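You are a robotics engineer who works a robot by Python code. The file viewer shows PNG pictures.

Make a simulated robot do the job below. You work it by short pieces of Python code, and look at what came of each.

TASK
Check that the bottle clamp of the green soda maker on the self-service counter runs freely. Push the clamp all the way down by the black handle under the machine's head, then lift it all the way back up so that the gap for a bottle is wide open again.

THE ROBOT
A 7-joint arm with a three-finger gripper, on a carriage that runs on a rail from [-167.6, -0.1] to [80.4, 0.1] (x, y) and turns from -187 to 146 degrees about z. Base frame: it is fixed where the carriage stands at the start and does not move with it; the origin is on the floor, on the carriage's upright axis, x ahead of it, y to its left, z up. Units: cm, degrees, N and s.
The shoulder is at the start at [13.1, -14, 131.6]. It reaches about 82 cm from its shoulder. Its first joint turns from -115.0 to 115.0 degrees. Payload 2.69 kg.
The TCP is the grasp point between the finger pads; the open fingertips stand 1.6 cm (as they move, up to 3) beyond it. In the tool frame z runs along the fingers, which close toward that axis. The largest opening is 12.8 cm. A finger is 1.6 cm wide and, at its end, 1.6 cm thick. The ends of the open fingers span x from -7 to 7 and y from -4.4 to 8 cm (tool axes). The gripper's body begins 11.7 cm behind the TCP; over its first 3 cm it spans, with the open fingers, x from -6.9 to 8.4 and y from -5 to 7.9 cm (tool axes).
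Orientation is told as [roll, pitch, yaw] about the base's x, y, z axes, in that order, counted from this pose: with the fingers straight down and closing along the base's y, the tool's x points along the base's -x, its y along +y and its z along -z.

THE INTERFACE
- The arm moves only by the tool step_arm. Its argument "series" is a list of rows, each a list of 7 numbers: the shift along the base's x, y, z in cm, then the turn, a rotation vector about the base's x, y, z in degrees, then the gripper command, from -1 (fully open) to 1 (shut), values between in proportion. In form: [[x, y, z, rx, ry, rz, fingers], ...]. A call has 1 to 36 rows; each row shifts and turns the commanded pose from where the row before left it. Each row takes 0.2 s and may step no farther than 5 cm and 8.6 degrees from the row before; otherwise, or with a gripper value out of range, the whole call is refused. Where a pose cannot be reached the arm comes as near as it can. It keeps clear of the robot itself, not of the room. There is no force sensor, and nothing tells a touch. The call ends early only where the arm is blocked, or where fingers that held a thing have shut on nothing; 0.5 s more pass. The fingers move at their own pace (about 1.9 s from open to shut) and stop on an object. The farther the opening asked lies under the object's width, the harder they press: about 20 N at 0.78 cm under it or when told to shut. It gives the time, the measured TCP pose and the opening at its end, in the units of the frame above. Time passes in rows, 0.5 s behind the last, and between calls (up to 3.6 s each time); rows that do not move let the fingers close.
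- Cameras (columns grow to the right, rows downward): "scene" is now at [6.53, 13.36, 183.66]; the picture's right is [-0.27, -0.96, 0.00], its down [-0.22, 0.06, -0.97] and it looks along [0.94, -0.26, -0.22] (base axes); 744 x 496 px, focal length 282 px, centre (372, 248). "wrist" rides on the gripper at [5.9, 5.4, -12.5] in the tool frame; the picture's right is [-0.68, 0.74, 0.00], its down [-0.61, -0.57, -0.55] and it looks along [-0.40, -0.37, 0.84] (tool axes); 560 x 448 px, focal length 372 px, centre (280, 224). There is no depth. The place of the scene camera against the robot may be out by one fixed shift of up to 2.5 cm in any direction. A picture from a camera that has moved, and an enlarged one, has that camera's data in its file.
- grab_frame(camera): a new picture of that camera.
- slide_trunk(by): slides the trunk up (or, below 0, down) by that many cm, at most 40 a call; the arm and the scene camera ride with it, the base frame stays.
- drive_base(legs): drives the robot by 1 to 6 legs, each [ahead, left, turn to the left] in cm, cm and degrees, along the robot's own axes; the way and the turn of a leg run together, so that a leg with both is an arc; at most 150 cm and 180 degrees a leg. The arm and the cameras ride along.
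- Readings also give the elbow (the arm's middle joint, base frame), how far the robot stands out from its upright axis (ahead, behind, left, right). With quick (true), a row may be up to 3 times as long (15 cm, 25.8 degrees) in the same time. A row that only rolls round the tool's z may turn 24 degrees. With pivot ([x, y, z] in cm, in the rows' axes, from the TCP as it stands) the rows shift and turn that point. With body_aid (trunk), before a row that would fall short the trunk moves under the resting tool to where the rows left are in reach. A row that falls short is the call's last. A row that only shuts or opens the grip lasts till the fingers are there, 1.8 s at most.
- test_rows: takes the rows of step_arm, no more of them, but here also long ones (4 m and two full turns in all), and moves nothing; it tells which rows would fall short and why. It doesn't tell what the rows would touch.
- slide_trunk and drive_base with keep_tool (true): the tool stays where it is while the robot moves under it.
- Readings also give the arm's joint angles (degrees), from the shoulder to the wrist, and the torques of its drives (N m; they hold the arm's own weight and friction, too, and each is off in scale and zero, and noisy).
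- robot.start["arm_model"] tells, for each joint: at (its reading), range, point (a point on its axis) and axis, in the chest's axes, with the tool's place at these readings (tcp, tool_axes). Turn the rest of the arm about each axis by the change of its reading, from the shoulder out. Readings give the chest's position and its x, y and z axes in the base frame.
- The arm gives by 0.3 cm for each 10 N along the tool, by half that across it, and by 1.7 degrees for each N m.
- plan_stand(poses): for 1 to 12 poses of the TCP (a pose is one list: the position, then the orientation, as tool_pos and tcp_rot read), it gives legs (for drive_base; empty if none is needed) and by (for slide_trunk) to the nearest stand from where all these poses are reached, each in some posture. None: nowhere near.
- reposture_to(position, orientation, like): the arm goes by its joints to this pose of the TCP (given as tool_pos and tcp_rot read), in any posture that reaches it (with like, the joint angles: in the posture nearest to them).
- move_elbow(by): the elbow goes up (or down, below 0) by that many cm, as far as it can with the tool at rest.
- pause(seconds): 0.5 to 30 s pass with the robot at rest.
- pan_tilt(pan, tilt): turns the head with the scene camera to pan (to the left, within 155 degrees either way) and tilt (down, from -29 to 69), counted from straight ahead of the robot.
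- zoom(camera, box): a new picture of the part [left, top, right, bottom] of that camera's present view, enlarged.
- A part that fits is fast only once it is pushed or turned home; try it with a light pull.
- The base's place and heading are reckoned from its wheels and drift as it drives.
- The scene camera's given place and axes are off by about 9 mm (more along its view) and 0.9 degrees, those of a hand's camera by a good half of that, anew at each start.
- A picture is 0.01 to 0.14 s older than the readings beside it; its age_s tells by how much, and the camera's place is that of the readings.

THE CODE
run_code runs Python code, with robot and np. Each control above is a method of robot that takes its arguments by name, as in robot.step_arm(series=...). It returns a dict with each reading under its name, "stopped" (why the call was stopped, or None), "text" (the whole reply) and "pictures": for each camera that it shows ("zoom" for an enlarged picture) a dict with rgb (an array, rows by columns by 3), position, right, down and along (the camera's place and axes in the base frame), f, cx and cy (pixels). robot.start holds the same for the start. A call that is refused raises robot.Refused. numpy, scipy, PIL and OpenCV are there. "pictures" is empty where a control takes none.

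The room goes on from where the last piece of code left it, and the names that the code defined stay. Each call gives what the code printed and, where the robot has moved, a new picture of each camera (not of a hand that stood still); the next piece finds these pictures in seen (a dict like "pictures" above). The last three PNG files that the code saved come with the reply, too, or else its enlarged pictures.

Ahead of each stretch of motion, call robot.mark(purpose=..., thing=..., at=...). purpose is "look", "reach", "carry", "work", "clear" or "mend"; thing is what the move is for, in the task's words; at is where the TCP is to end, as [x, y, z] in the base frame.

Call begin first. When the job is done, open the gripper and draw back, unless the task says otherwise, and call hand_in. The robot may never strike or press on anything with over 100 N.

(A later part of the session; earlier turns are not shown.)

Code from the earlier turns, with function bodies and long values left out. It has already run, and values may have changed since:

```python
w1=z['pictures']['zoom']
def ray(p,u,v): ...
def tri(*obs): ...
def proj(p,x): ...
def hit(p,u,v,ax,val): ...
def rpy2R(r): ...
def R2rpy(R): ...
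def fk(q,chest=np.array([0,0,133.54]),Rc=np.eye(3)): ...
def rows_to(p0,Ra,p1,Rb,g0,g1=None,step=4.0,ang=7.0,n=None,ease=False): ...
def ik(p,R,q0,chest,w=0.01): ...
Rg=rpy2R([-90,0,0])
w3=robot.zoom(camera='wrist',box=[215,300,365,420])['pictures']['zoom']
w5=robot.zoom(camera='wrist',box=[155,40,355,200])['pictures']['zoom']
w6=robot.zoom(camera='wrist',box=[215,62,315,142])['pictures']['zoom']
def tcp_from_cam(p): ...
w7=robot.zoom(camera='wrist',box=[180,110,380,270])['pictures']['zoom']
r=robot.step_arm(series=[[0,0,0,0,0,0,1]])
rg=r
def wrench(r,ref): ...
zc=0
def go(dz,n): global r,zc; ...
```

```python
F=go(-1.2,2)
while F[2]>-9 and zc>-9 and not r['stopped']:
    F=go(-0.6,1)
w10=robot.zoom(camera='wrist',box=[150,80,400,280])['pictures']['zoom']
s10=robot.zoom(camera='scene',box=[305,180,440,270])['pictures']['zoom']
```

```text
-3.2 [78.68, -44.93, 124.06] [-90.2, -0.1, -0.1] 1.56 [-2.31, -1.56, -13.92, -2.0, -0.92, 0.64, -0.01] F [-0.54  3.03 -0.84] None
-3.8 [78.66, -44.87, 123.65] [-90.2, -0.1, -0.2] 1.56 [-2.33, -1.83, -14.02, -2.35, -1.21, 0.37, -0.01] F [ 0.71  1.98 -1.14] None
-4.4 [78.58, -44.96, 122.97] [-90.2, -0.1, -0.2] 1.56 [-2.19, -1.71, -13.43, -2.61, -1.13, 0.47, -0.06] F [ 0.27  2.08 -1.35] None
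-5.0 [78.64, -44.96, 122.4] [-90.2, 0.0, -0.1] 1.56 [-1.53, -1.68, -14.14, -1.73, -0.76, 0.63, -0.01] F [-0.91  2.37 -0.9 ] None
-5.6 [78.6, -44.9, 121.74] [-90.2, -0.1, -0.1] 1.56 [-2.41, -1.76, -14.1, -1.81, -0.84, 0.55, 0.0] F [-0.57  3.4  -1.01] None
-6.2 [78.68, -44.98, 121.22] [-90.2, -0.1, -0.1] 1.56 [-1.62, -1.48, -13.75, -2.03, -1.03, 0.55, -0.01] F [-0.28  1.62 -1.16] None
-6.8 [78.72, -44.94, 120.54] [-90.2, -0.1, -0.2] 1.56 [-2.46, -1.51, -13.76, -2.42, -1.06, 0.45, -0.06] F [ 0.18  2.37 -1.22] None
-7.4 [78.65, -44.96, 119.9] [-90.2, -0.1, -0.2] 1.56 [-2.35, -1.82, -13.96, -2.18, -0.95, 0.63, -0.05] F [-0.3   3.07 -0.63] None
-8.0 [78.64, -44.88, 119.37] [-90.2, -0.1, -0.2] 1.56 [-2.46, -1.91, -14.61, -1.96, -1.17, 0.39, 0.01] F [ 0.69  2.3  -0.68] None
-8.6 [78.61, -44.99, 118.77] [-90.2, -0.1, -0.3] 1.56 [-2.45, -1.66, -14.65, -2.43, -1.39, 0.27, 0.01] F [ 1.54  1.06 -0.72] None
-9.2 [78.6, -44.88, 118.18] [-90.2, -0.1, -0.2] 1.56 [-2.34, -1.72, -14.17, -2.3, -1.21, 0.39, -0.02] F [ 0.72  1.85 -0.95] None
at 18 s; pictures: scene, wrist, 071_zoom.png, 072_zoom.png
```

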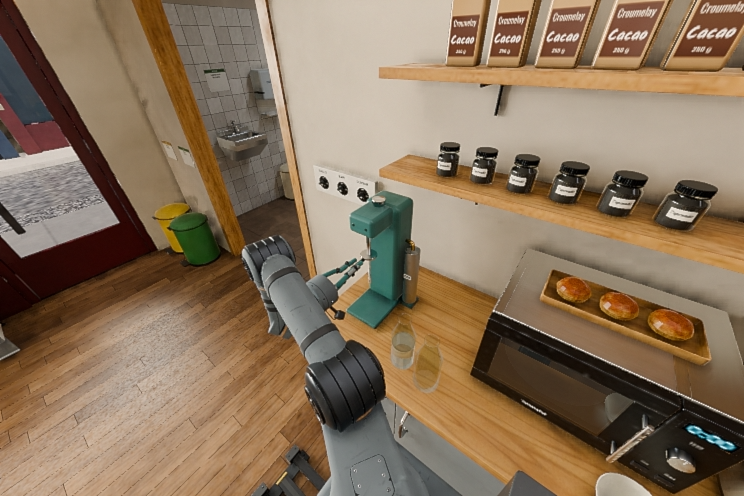

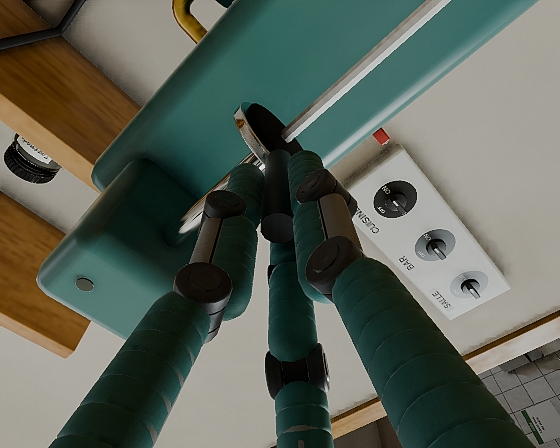

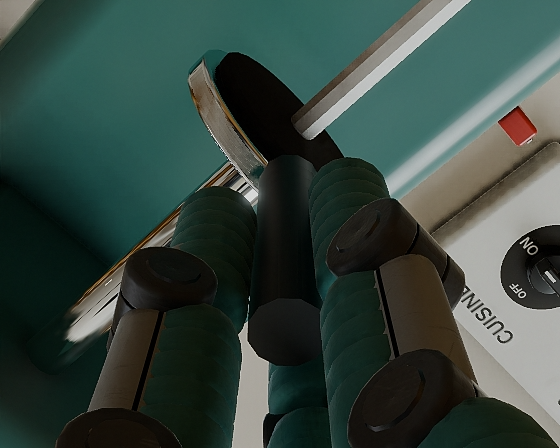

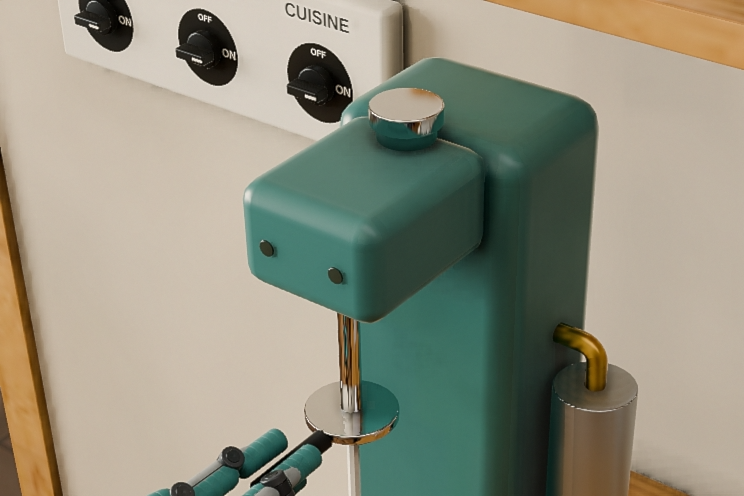

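```python
t=robot.test_rows(series=[[0,0,-9,0,0,0,1]]);print(t['text'])
robot.mark(purpose='work',thing='push the bottle clamp all the way down by its black handle',at=[78.6,-44.9,113])
if t['text'].startswith('every'):
    while F[2]>-7 and zc>-17 and not r['stopped']:
        F=go(-0.8,1)
w11=robot.zoom(camera='wrist',box=[150,80,400,280])['pictures']['zoom']
s11=robot.zoom(camera='scene',box=[270,185,495,335])['pictures']['zoom']
```

```text
every row is in reach
-10.0 [78.56, -44.86, 117.32] [-90.2, -0.1, -0.2] 1.56 [-2.54, -1.92, -14.24, -2.26, -1.22, 0.37, -0.01] F [ 0.82  2.25 -0.93] None
-10.8 [78.68, -45.02, 116.42] [-90.2, -0.1, -0.2] 1.56 [-2.54, -1.58, -14.25, -2.15, -1.13, 0.52, -0.05] F [ 0.36  2.39 -0.56] None
-11.6 [78.67, -45.09, 115.75] [-90.3, -0.1, -0.2] 1.56 [-1.72, -1.46, -14.53, -2.03, -0.98, 0.56, -0.02] F [ 0.06  1.32 -0.37] None
-12.4 [78.62, -44.93, 114.92] [-90.3, -0.1, -0.2] 1.56 [-2.67, -1.73, -14.52, -2.34, -1.18, 0.5, -0.07] F [ 0.78  2.27 -0.26] None
-13.2 [78.64, -44.91, 114.0] [-90.2, -0.1, -0.2] 1.56 [-2.54, -1.62, -14.26, -2.01, -1.07, 0.43, -0.06] F [ 0.34  2.43 -0.88] None
-14.0 [78.6, -44.95, 113.55] [-90.5, -0.3, -0.3] 1.56 [-1.91, -2.08, -13.63, -1.34, -1.15, -0.13, -0.04] F [ 0.57  1.76 -3.38] None
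-14.8 [78.48, -45.0, 113.2] [-91.4, -0.6, -0.4] 1.4 [-3.51, -1.96, -7.15, 0.22, -1.12, -3.04, 0.0] F [  0.22   4.41 -18.72] None
at 22 s; pictures: scene, wrist, 082_zoom.png, 083_zoom.png
```

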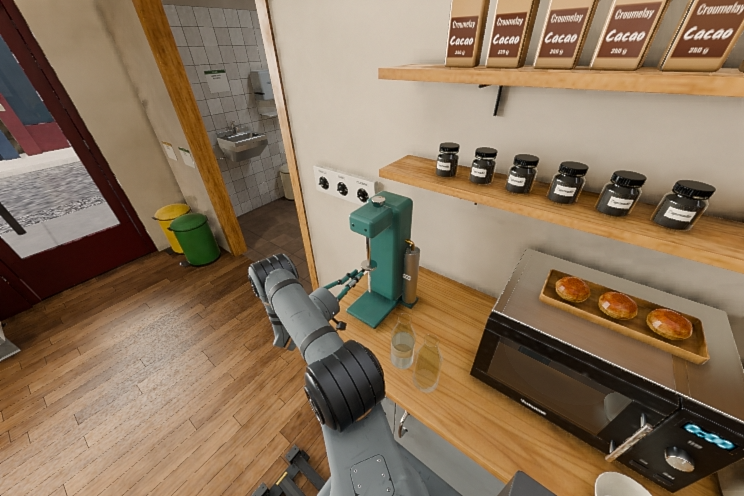

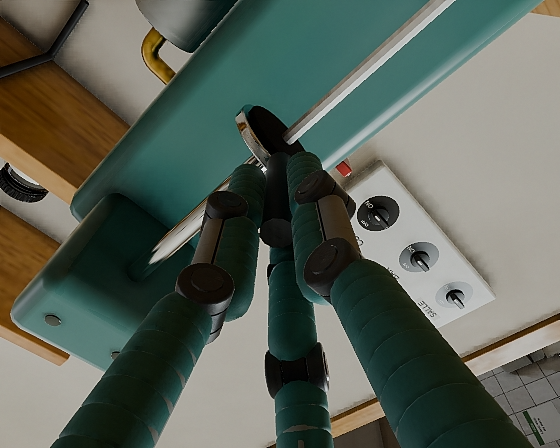

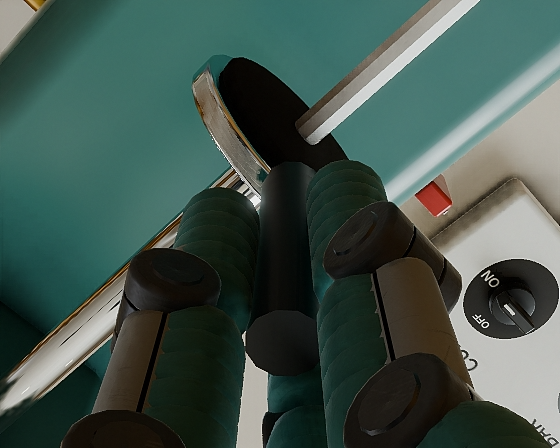

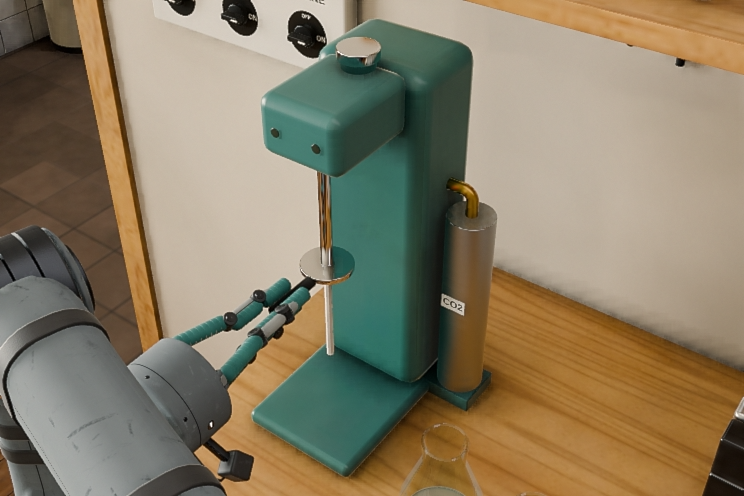

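```python
robot.mark(purpose='work',thing='lift the bottle clamp all the way up by its black handle',at=[78.6,-44.9,127.8])
rows=rows_to([0,0,zc],Rg,[0,0,0.1],Rg,1,1,n=12,ease=True)
r=robot.step_arm(series=rows);zc=0.1
F=wrench(r,rg)[0];print(r['tool_pos'],r['tcp_rot'],r['finger_gap'],r['joint torques'],F,r['stopped'])
while F[2]<9 and zc<1.2 and not r['stopped']:
    F=go(0.4,1)
w12=robot.zoom(camera='wrist',box=[180,80,380,240])['pictures']['zoom']
s12=robot.zoom(camera='scene',box=[305,180,440,270])['pictures']['zoom']
s12b=robot.zoom(camera='scene',box=[340,180,400,220])['pictures']['zoom']
```

```text
[78.7, -44.82, 127.4] [-89.7, 0.1, -0.1] 1.4 [-0.52, -1.02, -16.24, -3.35, -1.23, 1.91, 0.04] [-0.76 -0.06  5.78] None
0.5 [78.87, -45.03, 127.52] [-89.1, 0.2, 0.0] 1.4 [-1.58, -1.03, -19.17, -5.3, -1.69, 3.61, -0.04] F [-0.99  1.71 14.9 ] None
at 25 s; pictures: scene, wrist, 087_zoom.png, 088_zoom.png, 089_zoom.png
```

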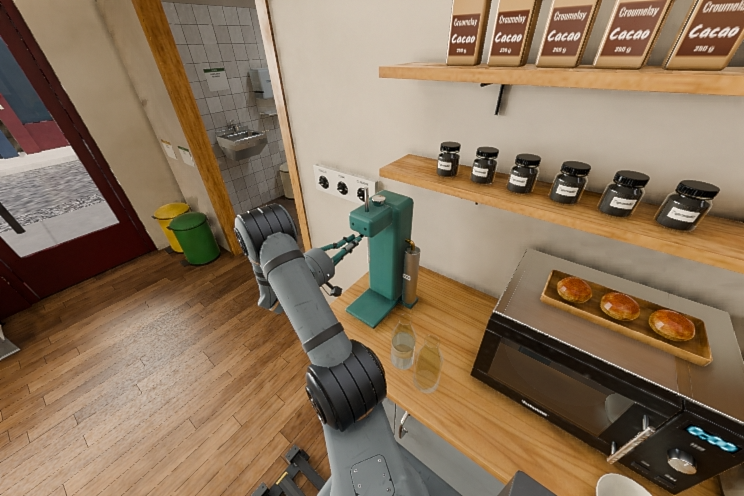

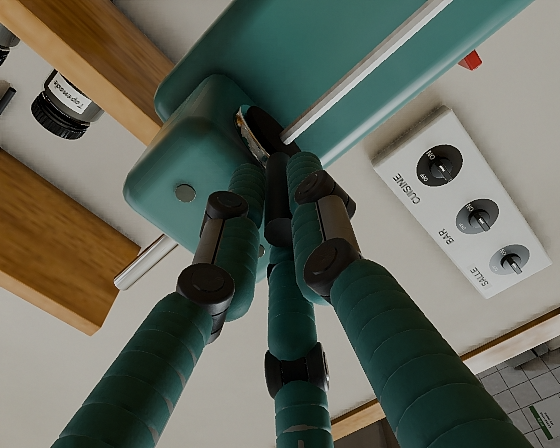

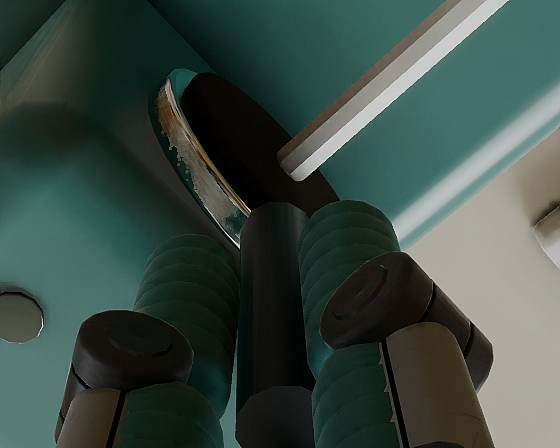

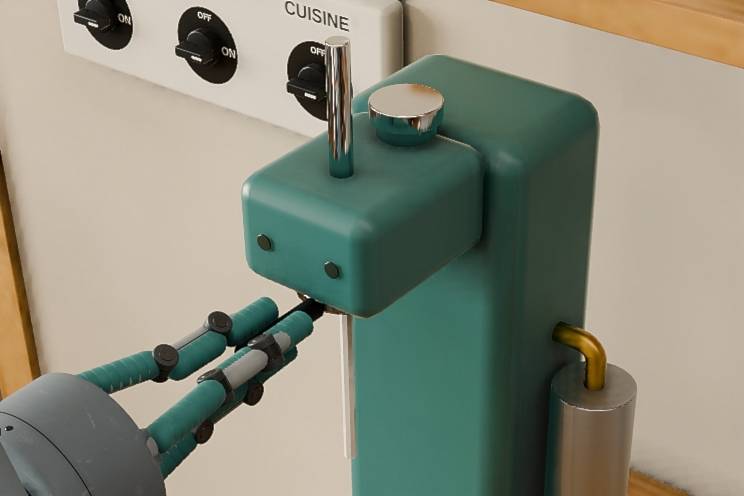

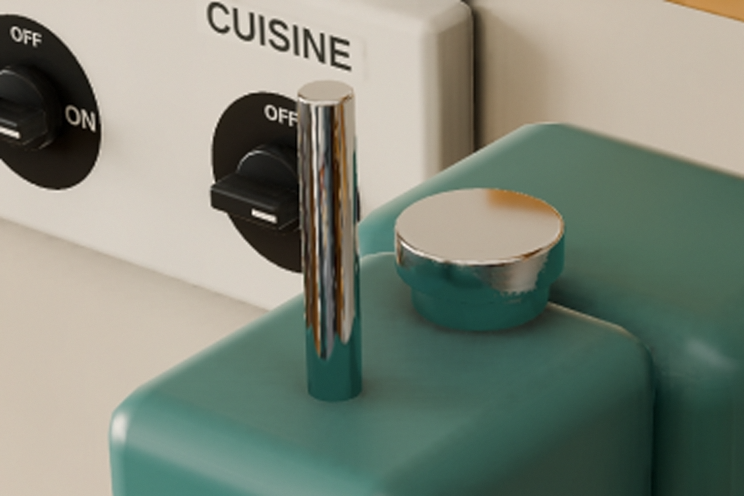

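```python
robot.mark(purpose='clear',thing='black handle of the bottle clamp',at=[78.6,-30.9,127.5])
rows=[[0,0,-0.4,0,0,0,1],[0,0,0,0,0,0,0.35]]+rows_to([0,0,0],Rg,[0,14,0],Rg,0.35,-1,n=8,ease=True)
t=robot.test_rows(series=rows);print(t['text'])
if t['text'].startswith('every'):
    r=robot.step_arm(series=rows);print(r['text'])
s13=robot.zoom(camera='scene',box=[305,180,440,270])['pictures']['zoom']
s13b=robot.zoom(camera='scene',box=[340,180,400,220])['pictures']['zoom']
s13c=robot.zoom(camera='scene',box=[320,270,470,400])['pictures']['zoom']
```

```text
every row is in reach
t: 28.5
tool_pos: [78.78, -30.97, 127.27]
tcp_rot: [-90.0, 0.0, 0.2]
finger_gap: 12.76
joint angles: [20.0, -25.0, 48.1, 127.1, -120.8, 110.0, 49.7]
joint torques: [0.09, -0.55, -12.32, -0.82, -0.24, 1.21, 0.01]
elbow: [73.35, -3.63, 150.37]
joints allow a turn about the tool's z of: [180.0, -220.0]
trunk travel left (down, up): [-95.3, 3.7]
robot x, y, heading: [28.94, 0.06, 0.0]
stands out: [72.6, 217.5, 24.0, 32.5]
chest position: [28.8, -0.11, 133.72]
chest axes: [[1.0, -0.0015, -0.0001], [0.0015, 1.0, 0.0001], [0.0001, -0.0001, 1.0]]
head pan, tilt: [-52.0, 36.1]
at 29 s; pictures: scene, wrist, 093_zoom.png, 094_zoom.png, 095_zoom.png
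```

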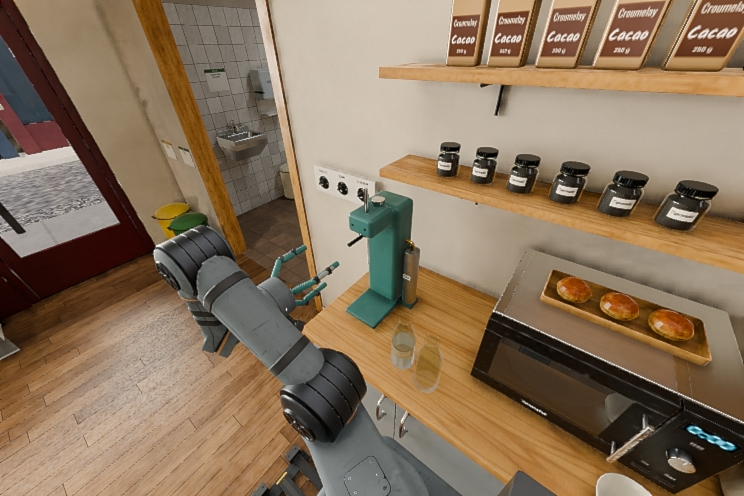

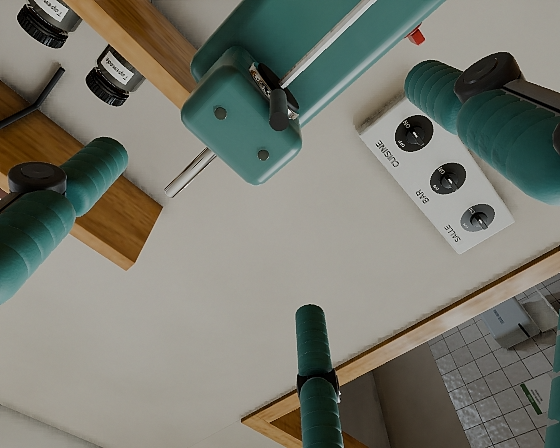

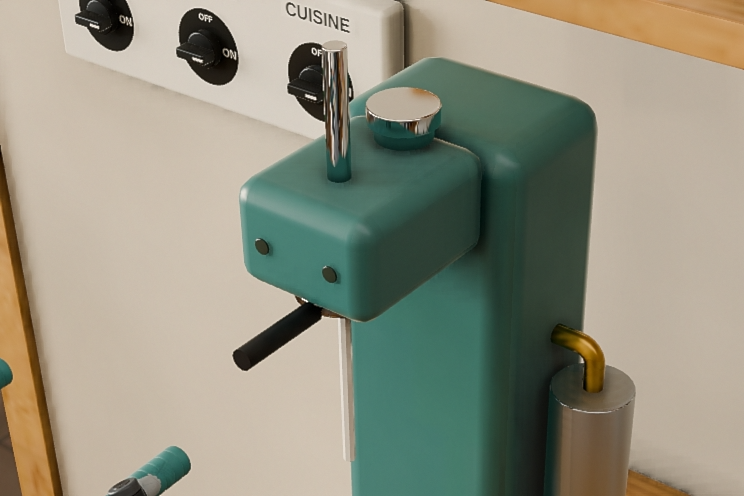

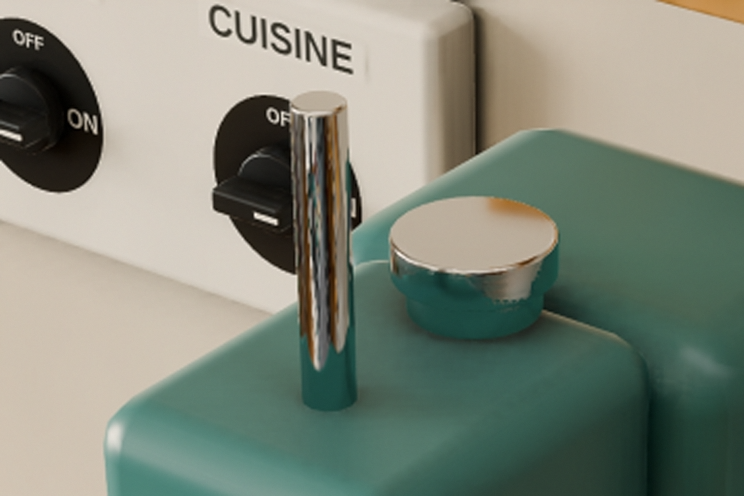

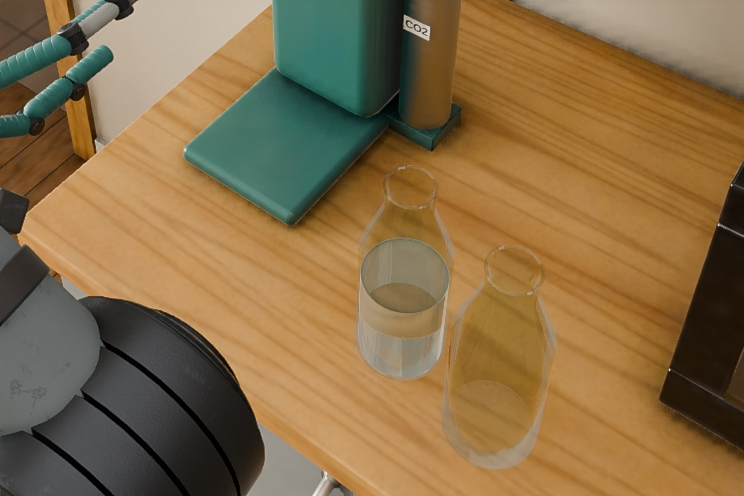

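Request:
hand_in()

```text
Handed in.
```

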